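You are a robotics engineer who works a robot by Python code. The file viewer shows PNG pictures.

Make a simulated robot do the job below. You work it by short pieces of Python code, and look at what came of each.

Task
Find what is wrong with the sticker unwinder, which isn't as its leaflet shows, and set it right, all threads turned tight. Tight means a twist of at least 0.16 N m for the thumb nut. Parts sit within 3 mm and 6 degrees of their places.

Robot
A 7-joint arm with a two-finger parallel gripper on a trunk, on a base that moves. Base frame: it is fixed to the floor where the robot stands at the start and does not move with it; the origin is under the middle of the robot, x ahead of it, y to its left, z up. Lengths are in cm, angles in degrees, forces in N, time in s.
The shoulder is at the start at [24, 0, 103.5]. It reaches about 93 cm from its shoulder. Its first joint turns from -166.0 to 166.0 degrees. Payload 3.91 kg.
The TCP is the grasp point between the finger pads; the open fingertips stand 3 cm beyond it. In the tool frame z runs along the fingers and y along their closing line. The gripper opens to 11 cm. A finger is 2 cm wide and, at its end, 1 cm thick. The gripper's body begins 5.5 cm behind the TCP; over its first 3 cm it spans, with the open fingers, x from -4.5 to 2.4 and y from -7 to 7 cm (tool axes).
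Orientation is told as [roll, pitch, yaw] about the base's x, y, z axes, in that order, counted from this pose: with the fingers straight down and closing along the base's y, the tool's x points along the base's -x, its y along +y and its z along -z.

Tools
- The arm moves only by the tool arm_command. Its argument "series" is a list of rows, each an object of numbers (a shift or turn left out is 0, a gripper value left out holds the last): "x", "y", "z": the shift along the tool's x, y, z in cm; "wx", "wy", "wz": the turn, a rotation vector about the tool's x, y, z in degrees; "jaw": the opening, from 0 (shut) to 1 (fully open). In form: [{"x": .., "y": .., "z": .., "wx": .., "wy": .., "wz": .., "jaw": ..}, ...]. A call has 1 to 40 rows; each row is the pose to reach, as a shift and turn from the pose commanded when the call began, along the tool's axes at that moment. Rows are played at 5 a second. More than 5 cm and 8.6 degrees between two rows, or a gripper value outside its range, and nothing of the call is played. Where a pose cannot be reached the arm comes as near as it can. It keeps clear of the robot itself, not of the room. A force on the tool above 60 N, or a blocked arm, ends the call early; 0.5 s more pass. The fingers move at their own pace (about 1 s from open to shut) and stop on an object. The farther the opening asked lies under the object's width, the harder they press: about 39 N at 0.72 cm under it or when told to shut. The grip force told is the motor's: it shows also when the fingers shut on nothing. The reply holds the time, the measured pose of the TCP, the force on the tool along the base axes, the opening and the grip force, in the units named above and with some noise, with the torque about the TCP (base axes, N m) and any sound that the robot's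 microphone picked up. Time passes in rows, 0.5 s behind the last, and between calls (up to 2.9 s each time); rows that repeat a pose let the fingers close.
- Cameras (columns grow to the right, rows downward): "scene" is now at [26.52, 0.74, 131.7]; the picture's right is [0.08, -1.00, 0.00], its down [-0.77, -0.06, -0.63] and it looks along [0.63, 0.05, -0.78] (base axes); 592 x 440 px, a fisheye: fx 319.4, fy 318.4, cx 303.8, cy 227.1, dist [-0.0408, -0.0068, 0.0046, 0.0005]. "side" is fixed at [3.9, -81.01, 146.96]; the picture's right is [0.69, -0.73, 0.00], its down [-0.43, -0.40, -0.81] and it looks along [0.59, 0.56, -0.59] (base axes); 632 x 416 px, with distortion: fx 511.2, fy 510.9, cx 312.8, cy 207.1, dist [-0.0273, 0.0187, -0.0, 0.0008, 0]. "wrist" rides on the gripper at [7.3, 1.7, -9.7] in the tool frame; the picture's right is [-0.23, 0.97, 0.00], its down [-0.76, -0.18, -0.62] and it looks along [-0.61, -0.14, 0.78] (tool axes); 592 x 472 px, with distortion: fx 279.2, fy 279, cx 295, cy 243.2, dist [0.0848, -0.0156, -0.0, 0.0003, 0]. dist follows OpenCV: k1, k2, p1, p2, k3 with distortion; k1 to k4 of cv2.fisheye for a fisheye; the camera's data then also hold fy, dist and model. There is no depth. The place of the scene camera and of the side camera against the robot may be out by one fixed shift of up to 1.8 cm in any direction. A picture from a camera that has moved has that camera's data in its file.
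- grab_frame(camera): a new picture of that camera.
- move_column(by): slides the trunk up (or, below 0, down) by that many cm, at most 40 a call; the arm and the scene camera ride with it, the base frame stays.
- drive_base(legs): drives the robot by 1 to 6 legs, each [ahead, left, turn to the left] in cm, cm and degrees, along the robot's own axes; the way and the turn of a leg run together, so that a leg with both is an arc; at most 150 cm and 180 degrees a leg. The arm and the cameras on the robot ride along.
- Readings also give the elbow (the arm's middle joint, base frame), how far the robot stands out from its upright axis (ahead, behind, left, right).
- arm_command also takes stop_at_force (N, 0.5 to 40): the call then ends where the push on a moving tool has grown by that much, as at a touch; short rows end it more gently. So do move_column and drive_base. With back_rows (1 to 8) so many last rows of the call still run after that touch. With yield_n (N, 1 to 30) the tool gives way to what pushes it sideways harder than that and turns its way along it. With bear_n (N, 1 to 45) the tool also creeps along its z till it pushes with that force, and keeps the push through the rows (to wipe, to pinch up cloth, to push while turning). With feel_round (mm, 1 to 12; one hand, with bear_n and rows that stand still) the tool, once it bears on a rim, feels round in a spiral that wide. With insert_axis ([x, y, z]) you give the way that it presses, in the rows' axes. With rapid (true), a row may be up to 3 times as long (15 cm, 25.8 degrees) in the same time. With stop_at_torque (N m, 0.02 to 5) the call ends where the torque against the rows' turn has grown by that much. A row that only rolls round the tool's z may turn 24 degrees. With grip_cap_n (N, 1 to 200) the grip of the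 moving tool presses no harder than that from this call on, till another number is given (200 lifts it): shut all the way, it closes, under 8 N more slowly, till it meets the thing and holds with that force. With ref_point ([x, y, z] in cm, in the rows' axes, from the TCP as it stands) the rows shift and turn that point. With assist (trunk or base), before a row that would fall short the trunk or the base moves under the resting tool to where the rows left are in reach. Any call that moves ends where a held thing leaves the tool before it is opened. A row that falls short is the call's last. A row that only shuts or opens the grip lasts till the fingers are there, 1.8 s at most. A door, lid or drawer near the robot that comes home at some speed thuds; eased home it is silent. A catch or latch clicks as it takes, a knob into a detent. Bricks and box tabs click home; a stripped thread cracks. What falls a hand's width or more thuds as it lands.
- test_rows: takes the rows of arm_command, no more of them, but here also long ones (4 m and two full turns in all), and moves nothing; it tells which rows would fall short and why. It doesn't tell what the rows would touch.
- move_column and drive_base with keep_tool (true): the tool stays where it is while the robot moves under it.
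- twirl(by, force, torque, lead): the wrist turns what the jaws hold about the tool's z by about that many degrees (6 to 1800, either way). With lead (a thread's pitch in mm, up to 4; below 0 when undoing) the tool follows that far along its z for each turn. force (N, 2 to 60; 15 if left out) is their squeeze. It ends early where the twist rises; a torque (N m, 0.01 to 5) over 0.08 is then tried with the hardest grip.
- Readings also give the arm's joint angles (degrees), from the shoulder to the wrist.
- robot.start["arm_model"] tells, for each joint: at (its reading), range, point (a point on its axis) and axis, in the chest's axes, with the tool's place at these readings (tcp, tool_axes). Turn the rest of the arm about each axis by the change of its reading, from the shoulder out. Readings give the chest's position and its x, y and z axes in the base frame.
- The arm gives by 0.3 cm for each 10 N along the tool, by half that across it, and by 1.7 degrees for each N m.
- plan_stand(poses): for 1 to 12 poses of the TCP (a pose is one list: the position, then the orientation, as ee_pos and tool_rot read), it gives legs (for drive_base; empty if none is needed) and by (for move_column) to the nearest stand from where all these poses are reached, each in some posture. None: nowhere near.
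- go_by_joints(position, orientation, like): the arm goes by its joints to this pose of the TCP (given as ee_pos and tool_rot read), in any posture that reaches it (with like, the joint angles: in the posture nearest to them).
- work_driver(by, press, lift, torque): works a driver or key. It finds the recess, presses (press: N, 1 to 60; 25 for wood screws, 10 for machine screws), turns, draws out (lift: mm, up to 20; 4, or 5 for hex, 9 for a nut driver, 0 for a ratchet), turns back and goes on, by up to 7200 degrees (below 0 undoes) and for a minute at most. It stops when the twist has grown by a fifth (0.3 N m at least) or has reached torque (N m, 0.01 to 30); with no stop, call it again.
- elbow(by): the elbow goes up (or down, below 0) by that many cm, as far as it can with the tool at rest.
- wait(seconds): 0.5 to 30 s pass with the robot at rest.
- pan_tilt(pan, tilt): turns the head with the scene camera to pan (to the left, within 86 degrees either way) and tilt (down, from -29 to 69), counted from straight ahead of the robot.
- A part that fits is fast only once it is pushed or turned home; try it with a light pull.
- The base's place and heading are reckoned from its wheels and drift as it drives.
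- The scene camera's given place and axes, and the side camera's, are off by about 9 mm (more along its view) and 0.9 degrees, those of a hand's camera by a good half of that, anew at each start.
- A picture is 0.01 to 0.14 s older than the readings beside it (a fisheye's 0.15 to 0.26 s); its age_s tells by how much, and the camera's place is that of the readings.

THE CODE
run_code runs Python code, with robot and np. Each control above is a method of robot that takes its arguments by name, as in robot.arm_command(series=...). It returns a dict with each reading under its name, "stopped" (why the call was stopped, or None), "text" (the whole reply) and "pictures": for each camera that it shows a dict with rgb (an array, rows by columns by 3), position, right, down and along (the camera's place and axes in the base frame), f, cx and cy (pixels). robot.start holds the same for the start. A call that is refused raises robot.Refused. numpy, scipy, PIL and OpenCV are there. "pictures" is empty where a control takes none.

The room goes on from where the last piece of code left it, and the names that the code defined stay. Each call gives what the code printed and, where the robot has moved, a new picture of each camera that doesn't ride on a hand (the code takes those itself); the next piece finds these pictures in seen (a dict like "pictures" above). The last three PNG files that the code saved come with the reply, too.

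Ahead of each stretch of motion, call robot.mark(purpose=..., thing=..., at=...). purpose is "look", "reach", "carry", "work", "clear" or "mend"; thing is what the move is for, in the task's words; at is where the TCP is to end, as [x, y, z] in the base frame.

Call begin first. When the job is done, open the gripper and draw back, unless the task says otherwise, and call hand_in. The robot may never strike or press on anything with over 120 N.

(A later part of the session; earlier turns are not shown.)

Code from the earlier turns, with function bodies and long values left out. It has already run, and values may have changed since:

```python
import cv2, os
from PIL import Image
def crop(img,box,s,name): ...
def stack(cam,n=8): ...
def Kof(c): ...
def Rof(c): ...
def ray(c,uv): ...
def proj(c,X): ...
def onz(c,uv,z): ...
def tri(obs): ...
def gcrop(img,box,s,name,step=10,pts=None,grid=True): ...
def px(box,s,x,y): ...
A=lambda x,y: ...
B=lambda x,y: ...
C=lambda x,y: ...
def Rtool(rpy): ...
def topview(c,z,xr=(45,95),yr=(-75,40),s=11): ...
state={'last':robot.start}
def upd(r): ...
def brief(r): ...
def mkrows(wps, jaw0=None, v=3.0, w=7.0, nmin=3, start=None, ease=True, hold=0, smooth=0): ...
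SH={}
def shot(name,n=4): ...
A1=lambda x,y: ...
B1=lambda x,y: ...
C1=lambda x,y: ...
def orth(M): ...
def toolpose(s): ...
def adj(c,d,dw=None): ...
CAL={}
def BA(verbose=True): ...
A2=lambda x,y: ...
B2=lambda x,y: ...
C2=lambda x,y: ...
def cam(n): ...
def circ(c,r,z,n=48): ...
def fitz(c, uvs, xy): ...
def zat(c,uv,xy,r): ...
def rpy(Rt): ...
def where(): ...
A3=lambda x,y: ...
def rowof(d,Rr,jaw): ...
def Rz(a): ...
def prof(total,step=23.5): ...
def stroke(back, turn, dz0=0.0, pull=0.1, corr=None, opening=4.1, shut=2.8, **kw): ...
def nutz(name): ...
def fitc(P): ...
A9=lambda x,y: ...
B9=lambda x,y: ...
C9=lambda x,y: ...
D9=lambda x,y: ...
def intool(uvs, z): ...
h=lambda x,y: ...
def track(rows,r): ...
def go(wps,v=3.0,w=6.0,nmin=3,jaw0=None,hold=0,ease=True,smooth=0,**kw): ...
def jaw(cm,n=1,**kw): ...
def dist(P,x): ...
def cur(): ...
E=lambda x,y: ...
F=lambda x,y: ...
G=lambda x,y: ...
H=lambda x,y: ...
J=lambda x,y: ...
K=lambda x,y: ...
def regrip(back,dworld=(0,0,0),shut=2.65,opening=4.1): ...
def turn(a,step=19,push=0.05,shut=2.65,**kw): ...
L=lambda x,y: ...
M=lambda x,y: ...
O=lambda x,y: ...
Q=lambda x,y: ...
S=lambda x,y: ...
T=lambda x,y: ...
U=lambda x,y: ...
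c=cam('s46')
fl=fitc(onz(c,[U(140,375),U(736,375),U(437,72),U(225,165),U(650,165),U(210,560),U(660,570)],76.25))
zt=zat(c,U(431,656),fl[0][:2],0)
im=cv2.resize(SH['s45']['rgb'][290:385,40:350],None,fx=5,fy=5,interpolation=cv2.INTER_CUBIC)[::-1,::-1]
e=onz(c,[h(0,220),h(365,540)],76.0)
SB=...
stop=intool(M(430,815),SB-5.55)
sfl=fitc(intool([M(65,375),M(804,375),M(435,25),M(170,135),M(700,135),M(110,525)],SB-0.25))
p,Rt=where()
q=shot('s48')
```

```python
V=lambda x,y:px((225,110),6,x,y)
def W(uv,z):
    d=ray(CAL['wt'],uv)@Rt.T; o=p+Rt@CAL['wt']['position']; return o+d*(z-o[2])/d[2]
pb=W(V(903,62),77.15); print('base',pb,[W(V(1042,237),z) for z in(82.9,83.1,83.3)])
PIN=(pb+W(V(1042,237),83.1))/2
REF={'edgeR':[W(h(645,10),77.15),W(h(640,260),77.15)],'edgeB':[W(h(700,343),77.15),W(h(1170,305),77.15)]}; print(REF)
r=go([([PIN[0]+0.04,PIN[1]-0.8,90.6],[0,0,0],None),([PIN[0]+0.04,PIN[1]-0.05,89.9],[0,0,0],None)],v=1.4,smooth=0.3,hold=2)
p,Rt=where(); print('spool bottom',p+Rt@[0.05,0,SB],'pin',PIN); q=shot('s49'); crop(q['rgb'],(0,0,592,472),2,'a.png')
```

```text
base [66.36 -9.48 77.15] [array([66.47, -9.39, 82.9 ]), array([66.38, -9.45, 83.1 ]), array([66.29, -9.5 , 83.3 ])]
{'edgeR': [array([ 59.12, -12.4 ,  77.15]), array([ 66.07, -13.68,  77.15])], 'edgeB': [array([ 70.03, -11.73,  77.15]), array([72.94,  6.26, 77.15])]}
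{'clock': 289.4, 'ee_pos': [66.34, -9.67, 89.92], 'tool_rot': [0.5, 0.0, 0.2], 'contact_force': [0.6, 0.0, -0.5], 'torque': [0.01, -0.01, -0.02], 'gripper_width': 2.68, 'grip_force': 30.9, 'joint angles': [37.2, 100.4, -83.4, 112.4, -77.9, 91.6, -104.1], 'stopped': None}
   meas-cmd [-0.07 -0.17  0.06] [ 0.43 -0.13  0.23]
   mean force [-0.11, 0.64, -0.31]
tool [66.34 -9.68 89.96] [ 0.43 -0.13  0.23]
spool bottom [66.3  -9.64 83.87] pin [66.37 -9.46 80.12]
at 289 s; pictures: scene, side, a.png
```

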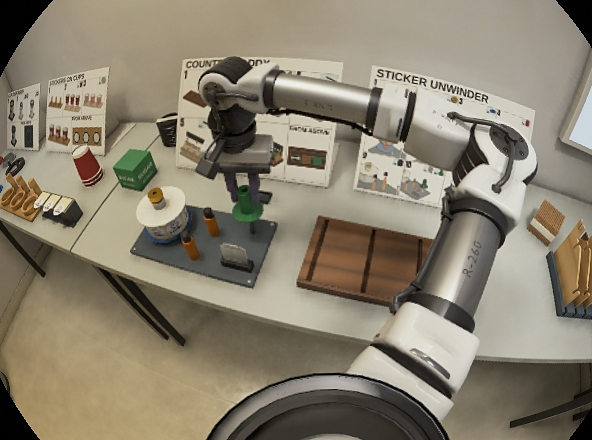

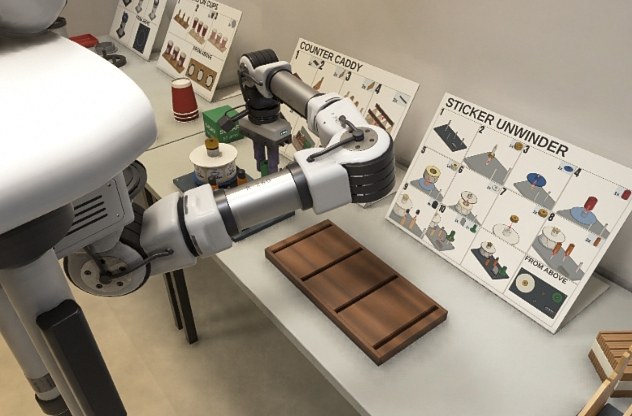

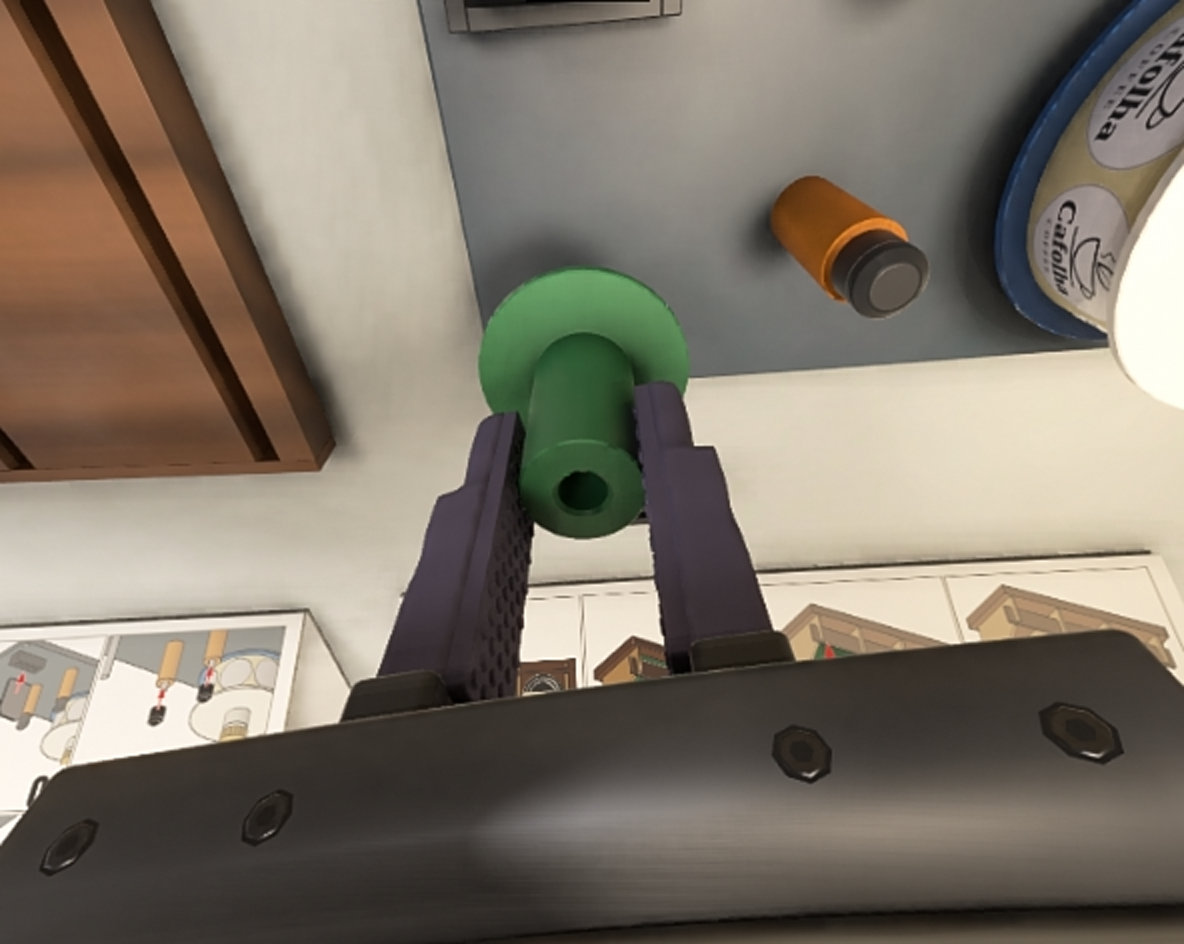

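```python
def edgefit(img,p0,p1,n=20,w=4):
    g=cv2.GaussianBlur(img.astype(np.float32).mean(2),(0,0),0.7); p0=np.array(p0);p1=np.array(p1); d=(p1-p0)/np.linalg.norm(p1-p0); nn=np.array([-d[1],d[0]]); out=[]
    from scipy.ndimage import map_coordinates
    for t in np.linspace(0,1,n):
        c0=p0+(p1-p0)*t; s=np.linspace(-w,w,81); P=c0+s[:,None]*nn
        v=map_coordinates(g,[P[:,1],P[:,0]],order=3); k=np.argmax(np.abs(np.gradient(v))); out.append(P[k])
    return np.array(out)
print('cap2',W(h(895,286),84.61))
def sd(line,P):
    d=line[1][:2]-line[0][:2]; d/=np.linalg.norm(d); v=P[:,:2]-line[0][:2]; return d[0]*v[:,1]-d[1]*v[:,0]
eb=np.array([W(u,77.15) for u in edgefit(q['rgb'],h(710,377),h(1050,351))]); er=np.array([W(u,77.15) for u in edgefit(q['rgb'],h(422,20),h(480,310))])
print('back',sd(REF['edgeB'],eb)[::3],'right',sd(REF['edgeR'],er)[::3]); print(state['cmd'][0],p)
```

```text
cap2 [65.45 -1.49 84.61]
back [-0.03 -0.02 -0.02 -0.02 -0.02 -0.01 -0.02] right [-0.34 -0.31 -0.27 -0.27 -0.23 -0.2  -0.17]
[66.39 -9.56 89.92] [66.34 -9.68 89.96]
at 289 s; pictures: none, as the robot has not moved
```

```python
r=go([([66.44,-9.46,89.5],[0,0,0],None),([66.44,-9.46,87.8],[0,0,0],None)],v=0.17,ease=False,stop_at_force=6)
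p,Rt=where(); print('bottom',p+Rt@[0.05,0,SB])
if not r['stopped']:
    t=state['cmd'][0]
    r=go([([t[0],t[1],83.9],[0,0,0],None)],v=0.45,ease=False,stop_at_force=6)
    if not r['stopped']:
        r=go([([t[0],t[1],82.7],[0,0,0],None)],v=0.2,ease=False,stop_at_force=4)
    p,Rt=where(); print('bottom',p+Rt@[0.05,0,SB])
q=shot('s50'); crop(q['rgb'],(0,0,592,472),2,'b.png')
```

```text
{'clock': 292.4, 'ee_pos': [66.38, -9.57, 87.95], 'tool_rot': [-0.4, -0.2, 0.0], 'contact_force': [0.1, -3.3, 0.8], 'torque': [-0.15, 0.0, 0.01], 'gripper_width': 2.68, 'grip_force': 31.1, 'joint angles': [36.6, 99.4, -85.8, 112.7, -79.9, 90.6, -103.6], 'stopped': None}
   meas-cmd [-0.06 -0.04  0.19] [-0.43 -0.28  0.07]
tool [66.38 -9.5  87.99] [-0.43 -0.28  0.07]
bottom [66.36 -9.55 81.9 ]
{'clock': 294.7, 'ee_pos': [66.36, -9.45, 83.99], 'tool_rot': [-0.2, -0.1, 0.1], 'contact_force': [-1.2, -2.5, 0.9], 'torque': [-0.02, 0.03, -0.02], 'gripper_width': 2.68, 'grip_force': 31.0, 'joint angles': [36.5, 96.7, -89.8, 113.5, -83.9, 87.7, -103.2], 'stopped': None}
   meas-cmd [-0.05 -0.01  0.17] [-0.22 -0.15  0.19]
{'clock': 296.6, 'ee_pos': [66.48, -9.42, 83.27], 'tool_rot': [-0.1, -0.2, 0.1], 'contact_force': [-0.6, 0.4, 0.3], 'torque': [0.03, -0.04, 0.0], 'gripper_width': 2.68, 'grip_force': 30.9, 'joint angles': [36.6, 96.2, -90.7, 113.7, -84.8, 87.0, -103.2], 'stopped': "stopped in row 7: the force on the tool changed by as much as was asked; the commanded pose now lies on the row's line, as far along as the tool got"}
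{'stopped in row 7': "the force on the tool changed by as much as was asked; the commanded pose now lies on the row's line, as far along as the tool got"}
tool [66.45 -9.52 83.29] [-0.13 -0.24  0.13]
bottom [66.43 -9.54 77.19]
at 297 s; pictures: scene, side, b.png
```

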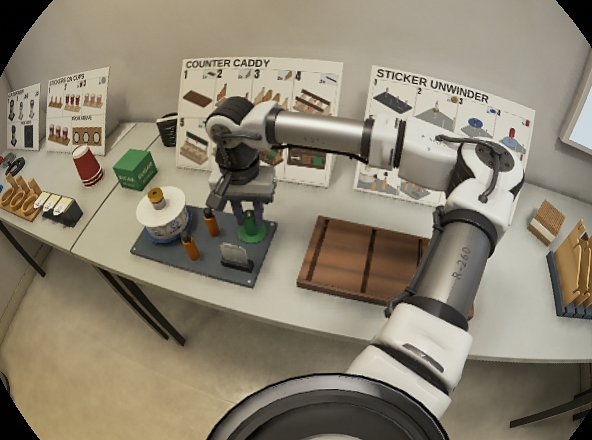

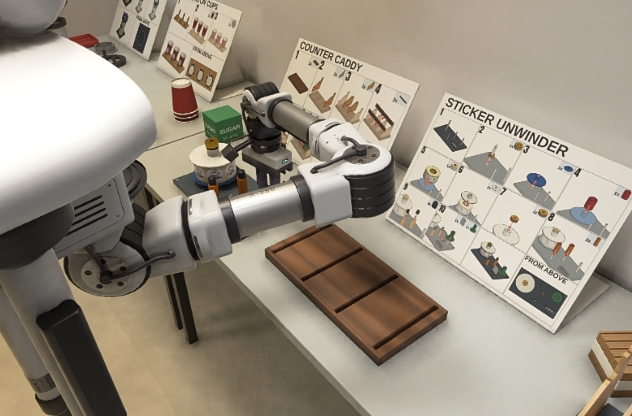

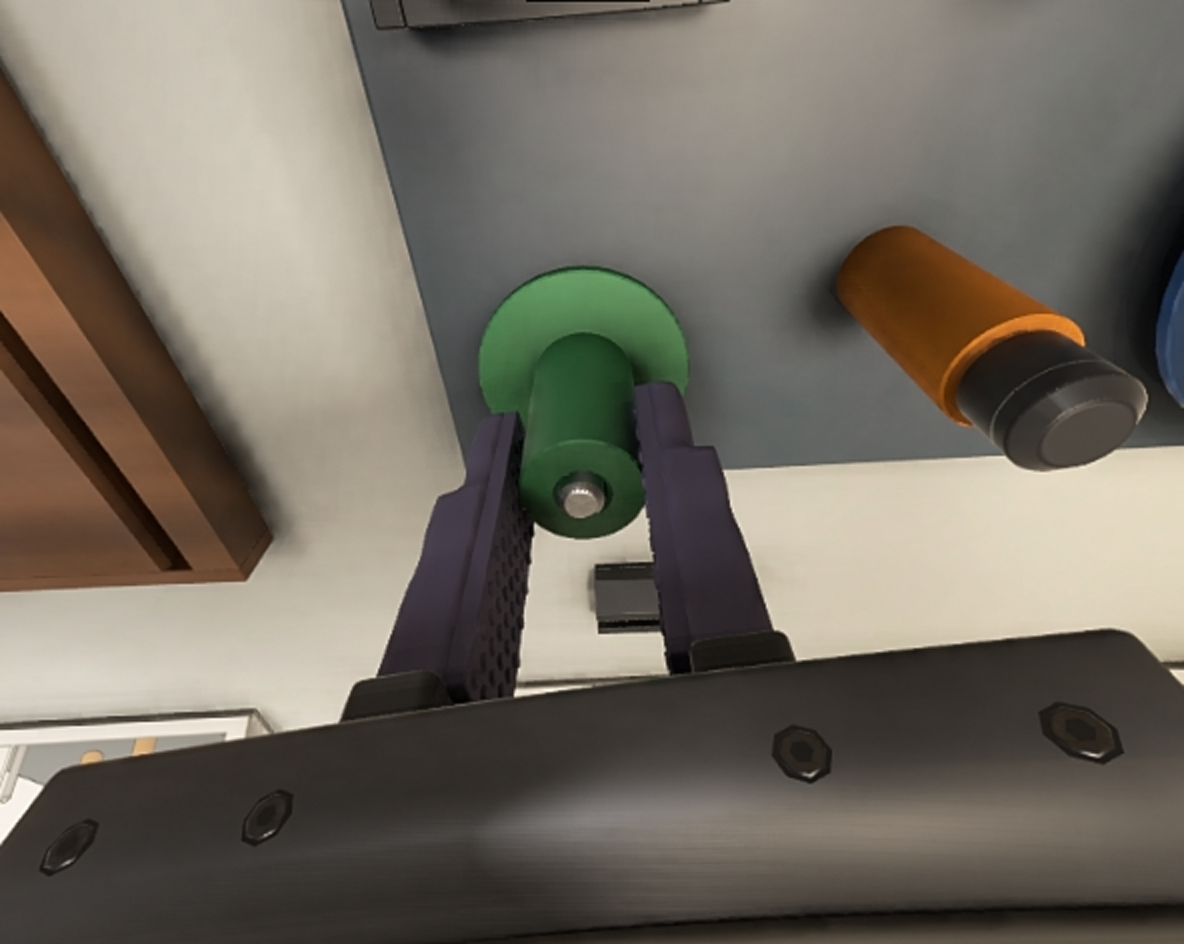

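```python
robot.mark(purpose='clear',thing='green spool',at=[54,-8,103])
r=jaw(4.4)
r=go([([66.45,-9.52,89.5],None,4.4),([62,-9,96],None,8),([54,-8,103],[0,0,0],11)],smooth=0.8,hold=1)
p,Rt=where(); q=shot('s51',6); crop(q['rgb'],(130,50,550,330),3,'a.png')
s=stack('scene',6); crop(s['rgb'],(110,160,310,310),6,'b.png')
sd_=stack('side',6); crop(sd_['rgb'],(150,110,330,260),6,'c.png')
```

```text
{'clock': 298.0, 'ee_pos': [66.48, -9.42, 83.27], 'tool_rot': [-0.1, -0.2, 0.1], 'contact_force': [0.8, -0.5, 0.2], 'torque': [0.02, -0.01, 0.0], 'gripper_width': 4.43, 'grip_force': 0.0, 'joint angles': [36.6, 96.2, -90.7, 113.7, -84.8, 87.0, -103.2], 'stopped': None}
   mean force [-0.06, -0.09, 0.03]
{'clock': 300.8, 'ee_pos': [54.11, -7.78, 103.01], 'tool_rot': [0.0, 0.0, -0.3], 'contact_force': [0.1, 0.6, 0.1], 'torque': [0.01, -0.02, -0.01], 'gripper_width': 10.88, 'grip_force': 0.1, 'joint angles': [38.5, 111.5, -63.9, 122.0, -57.8, 98.8, -88.6], 'stopped': None}
   meas-cmd [0.05 0.17 0.02] [-0.02 -0.12 -0.25]
tool [ 54.05  -7.83 103.02] [-0.02 -0.12 -0.25]
at 301 s; pictures: scene, side, a.png, b.png, c.png
```

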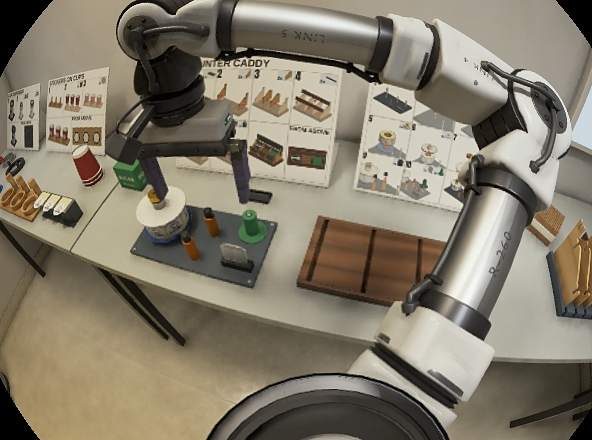

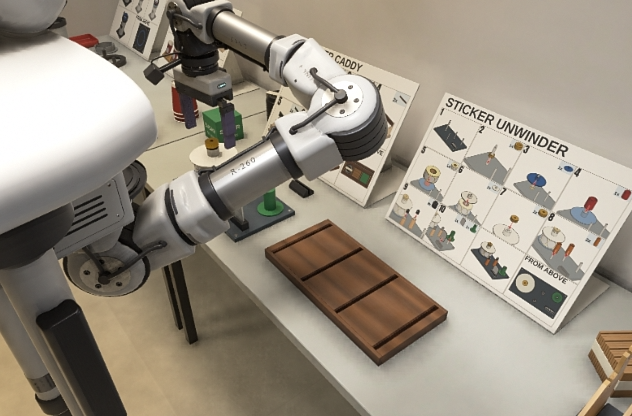

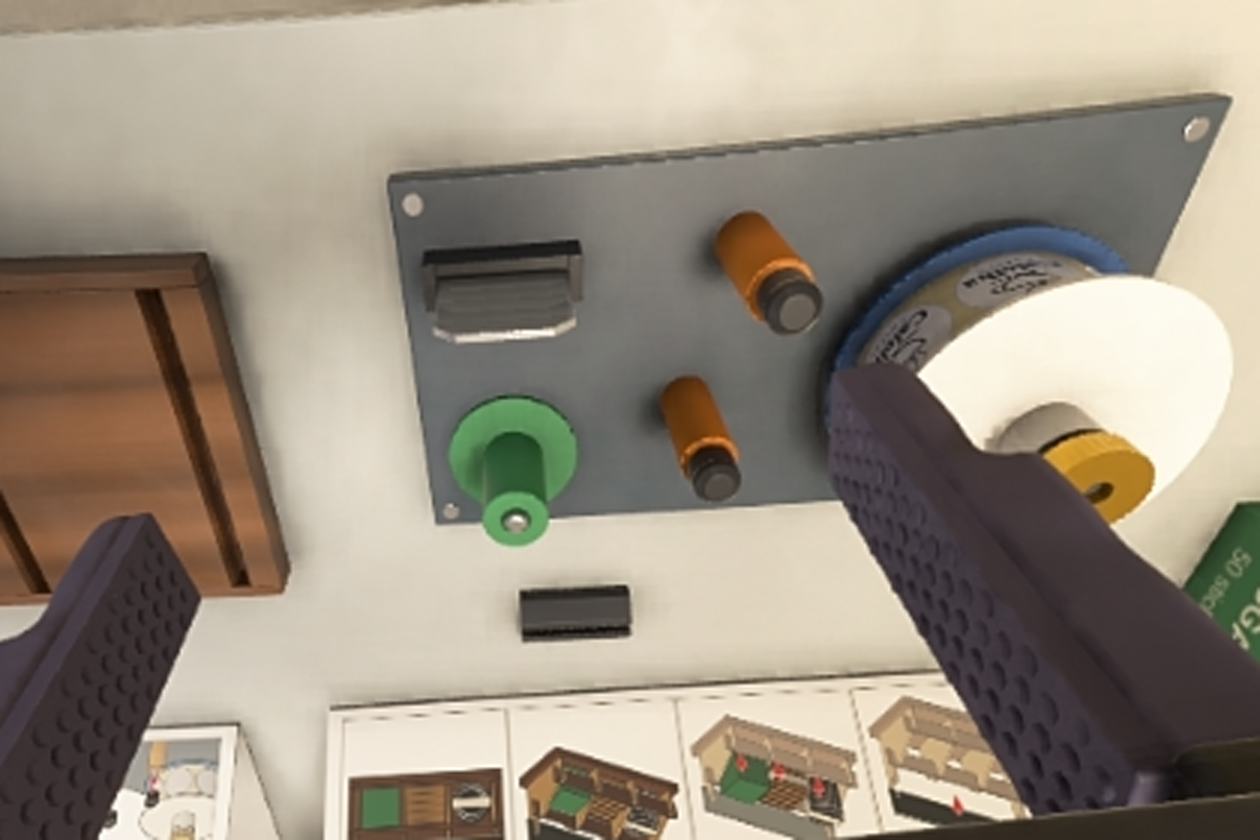

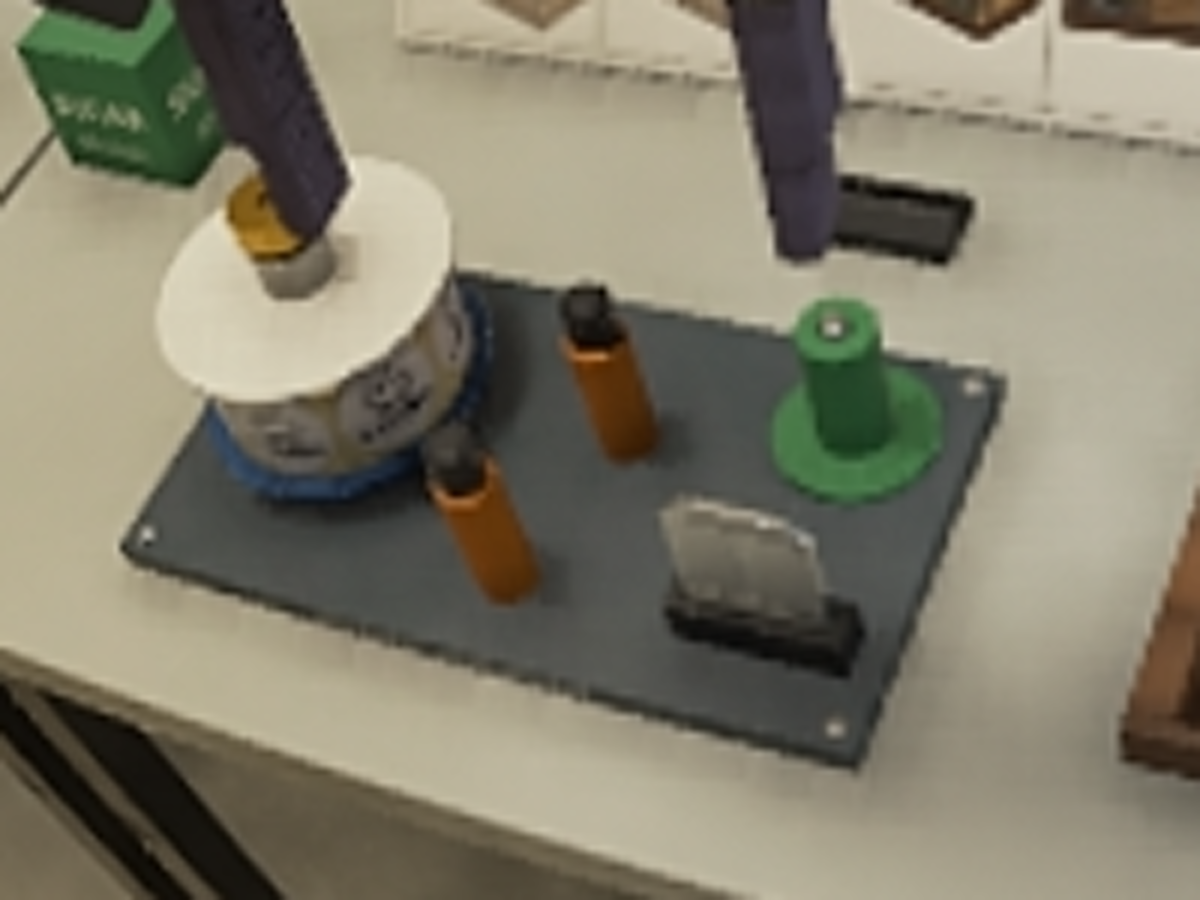

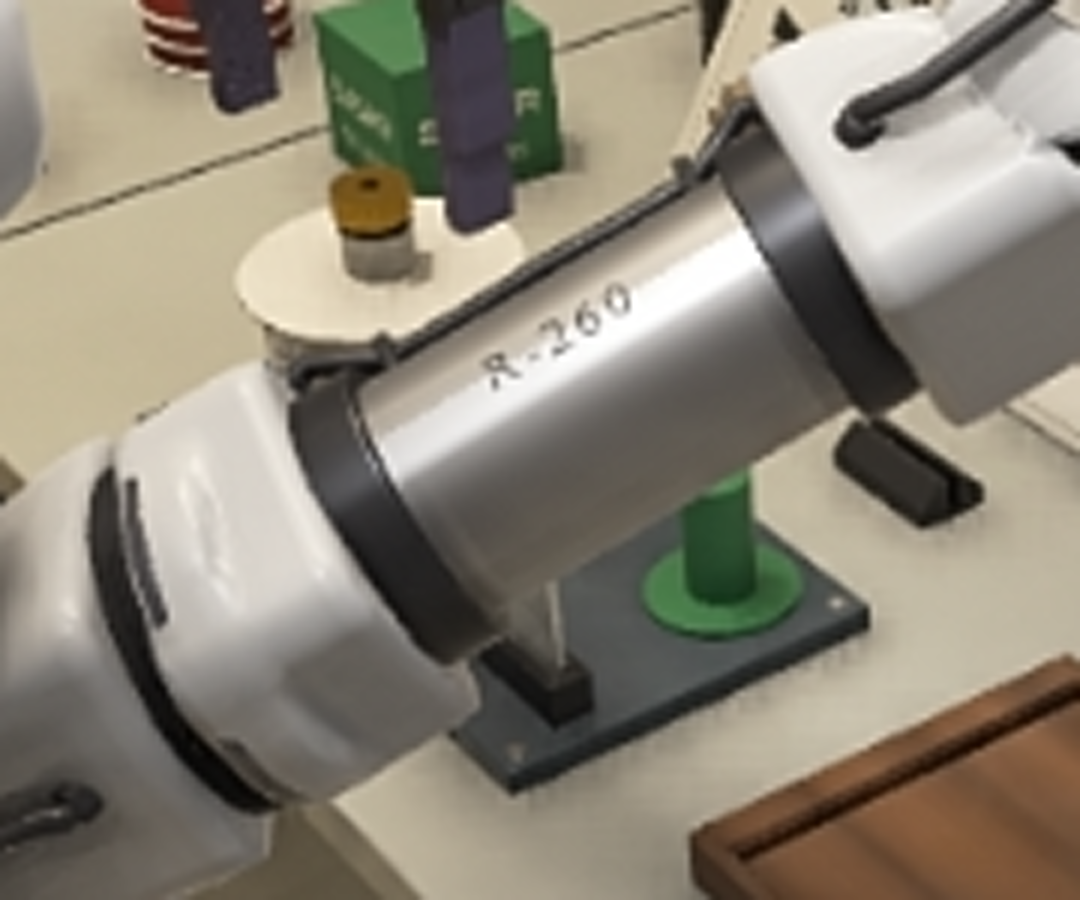

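Request:
hand_in()

```text
Handed in.
```

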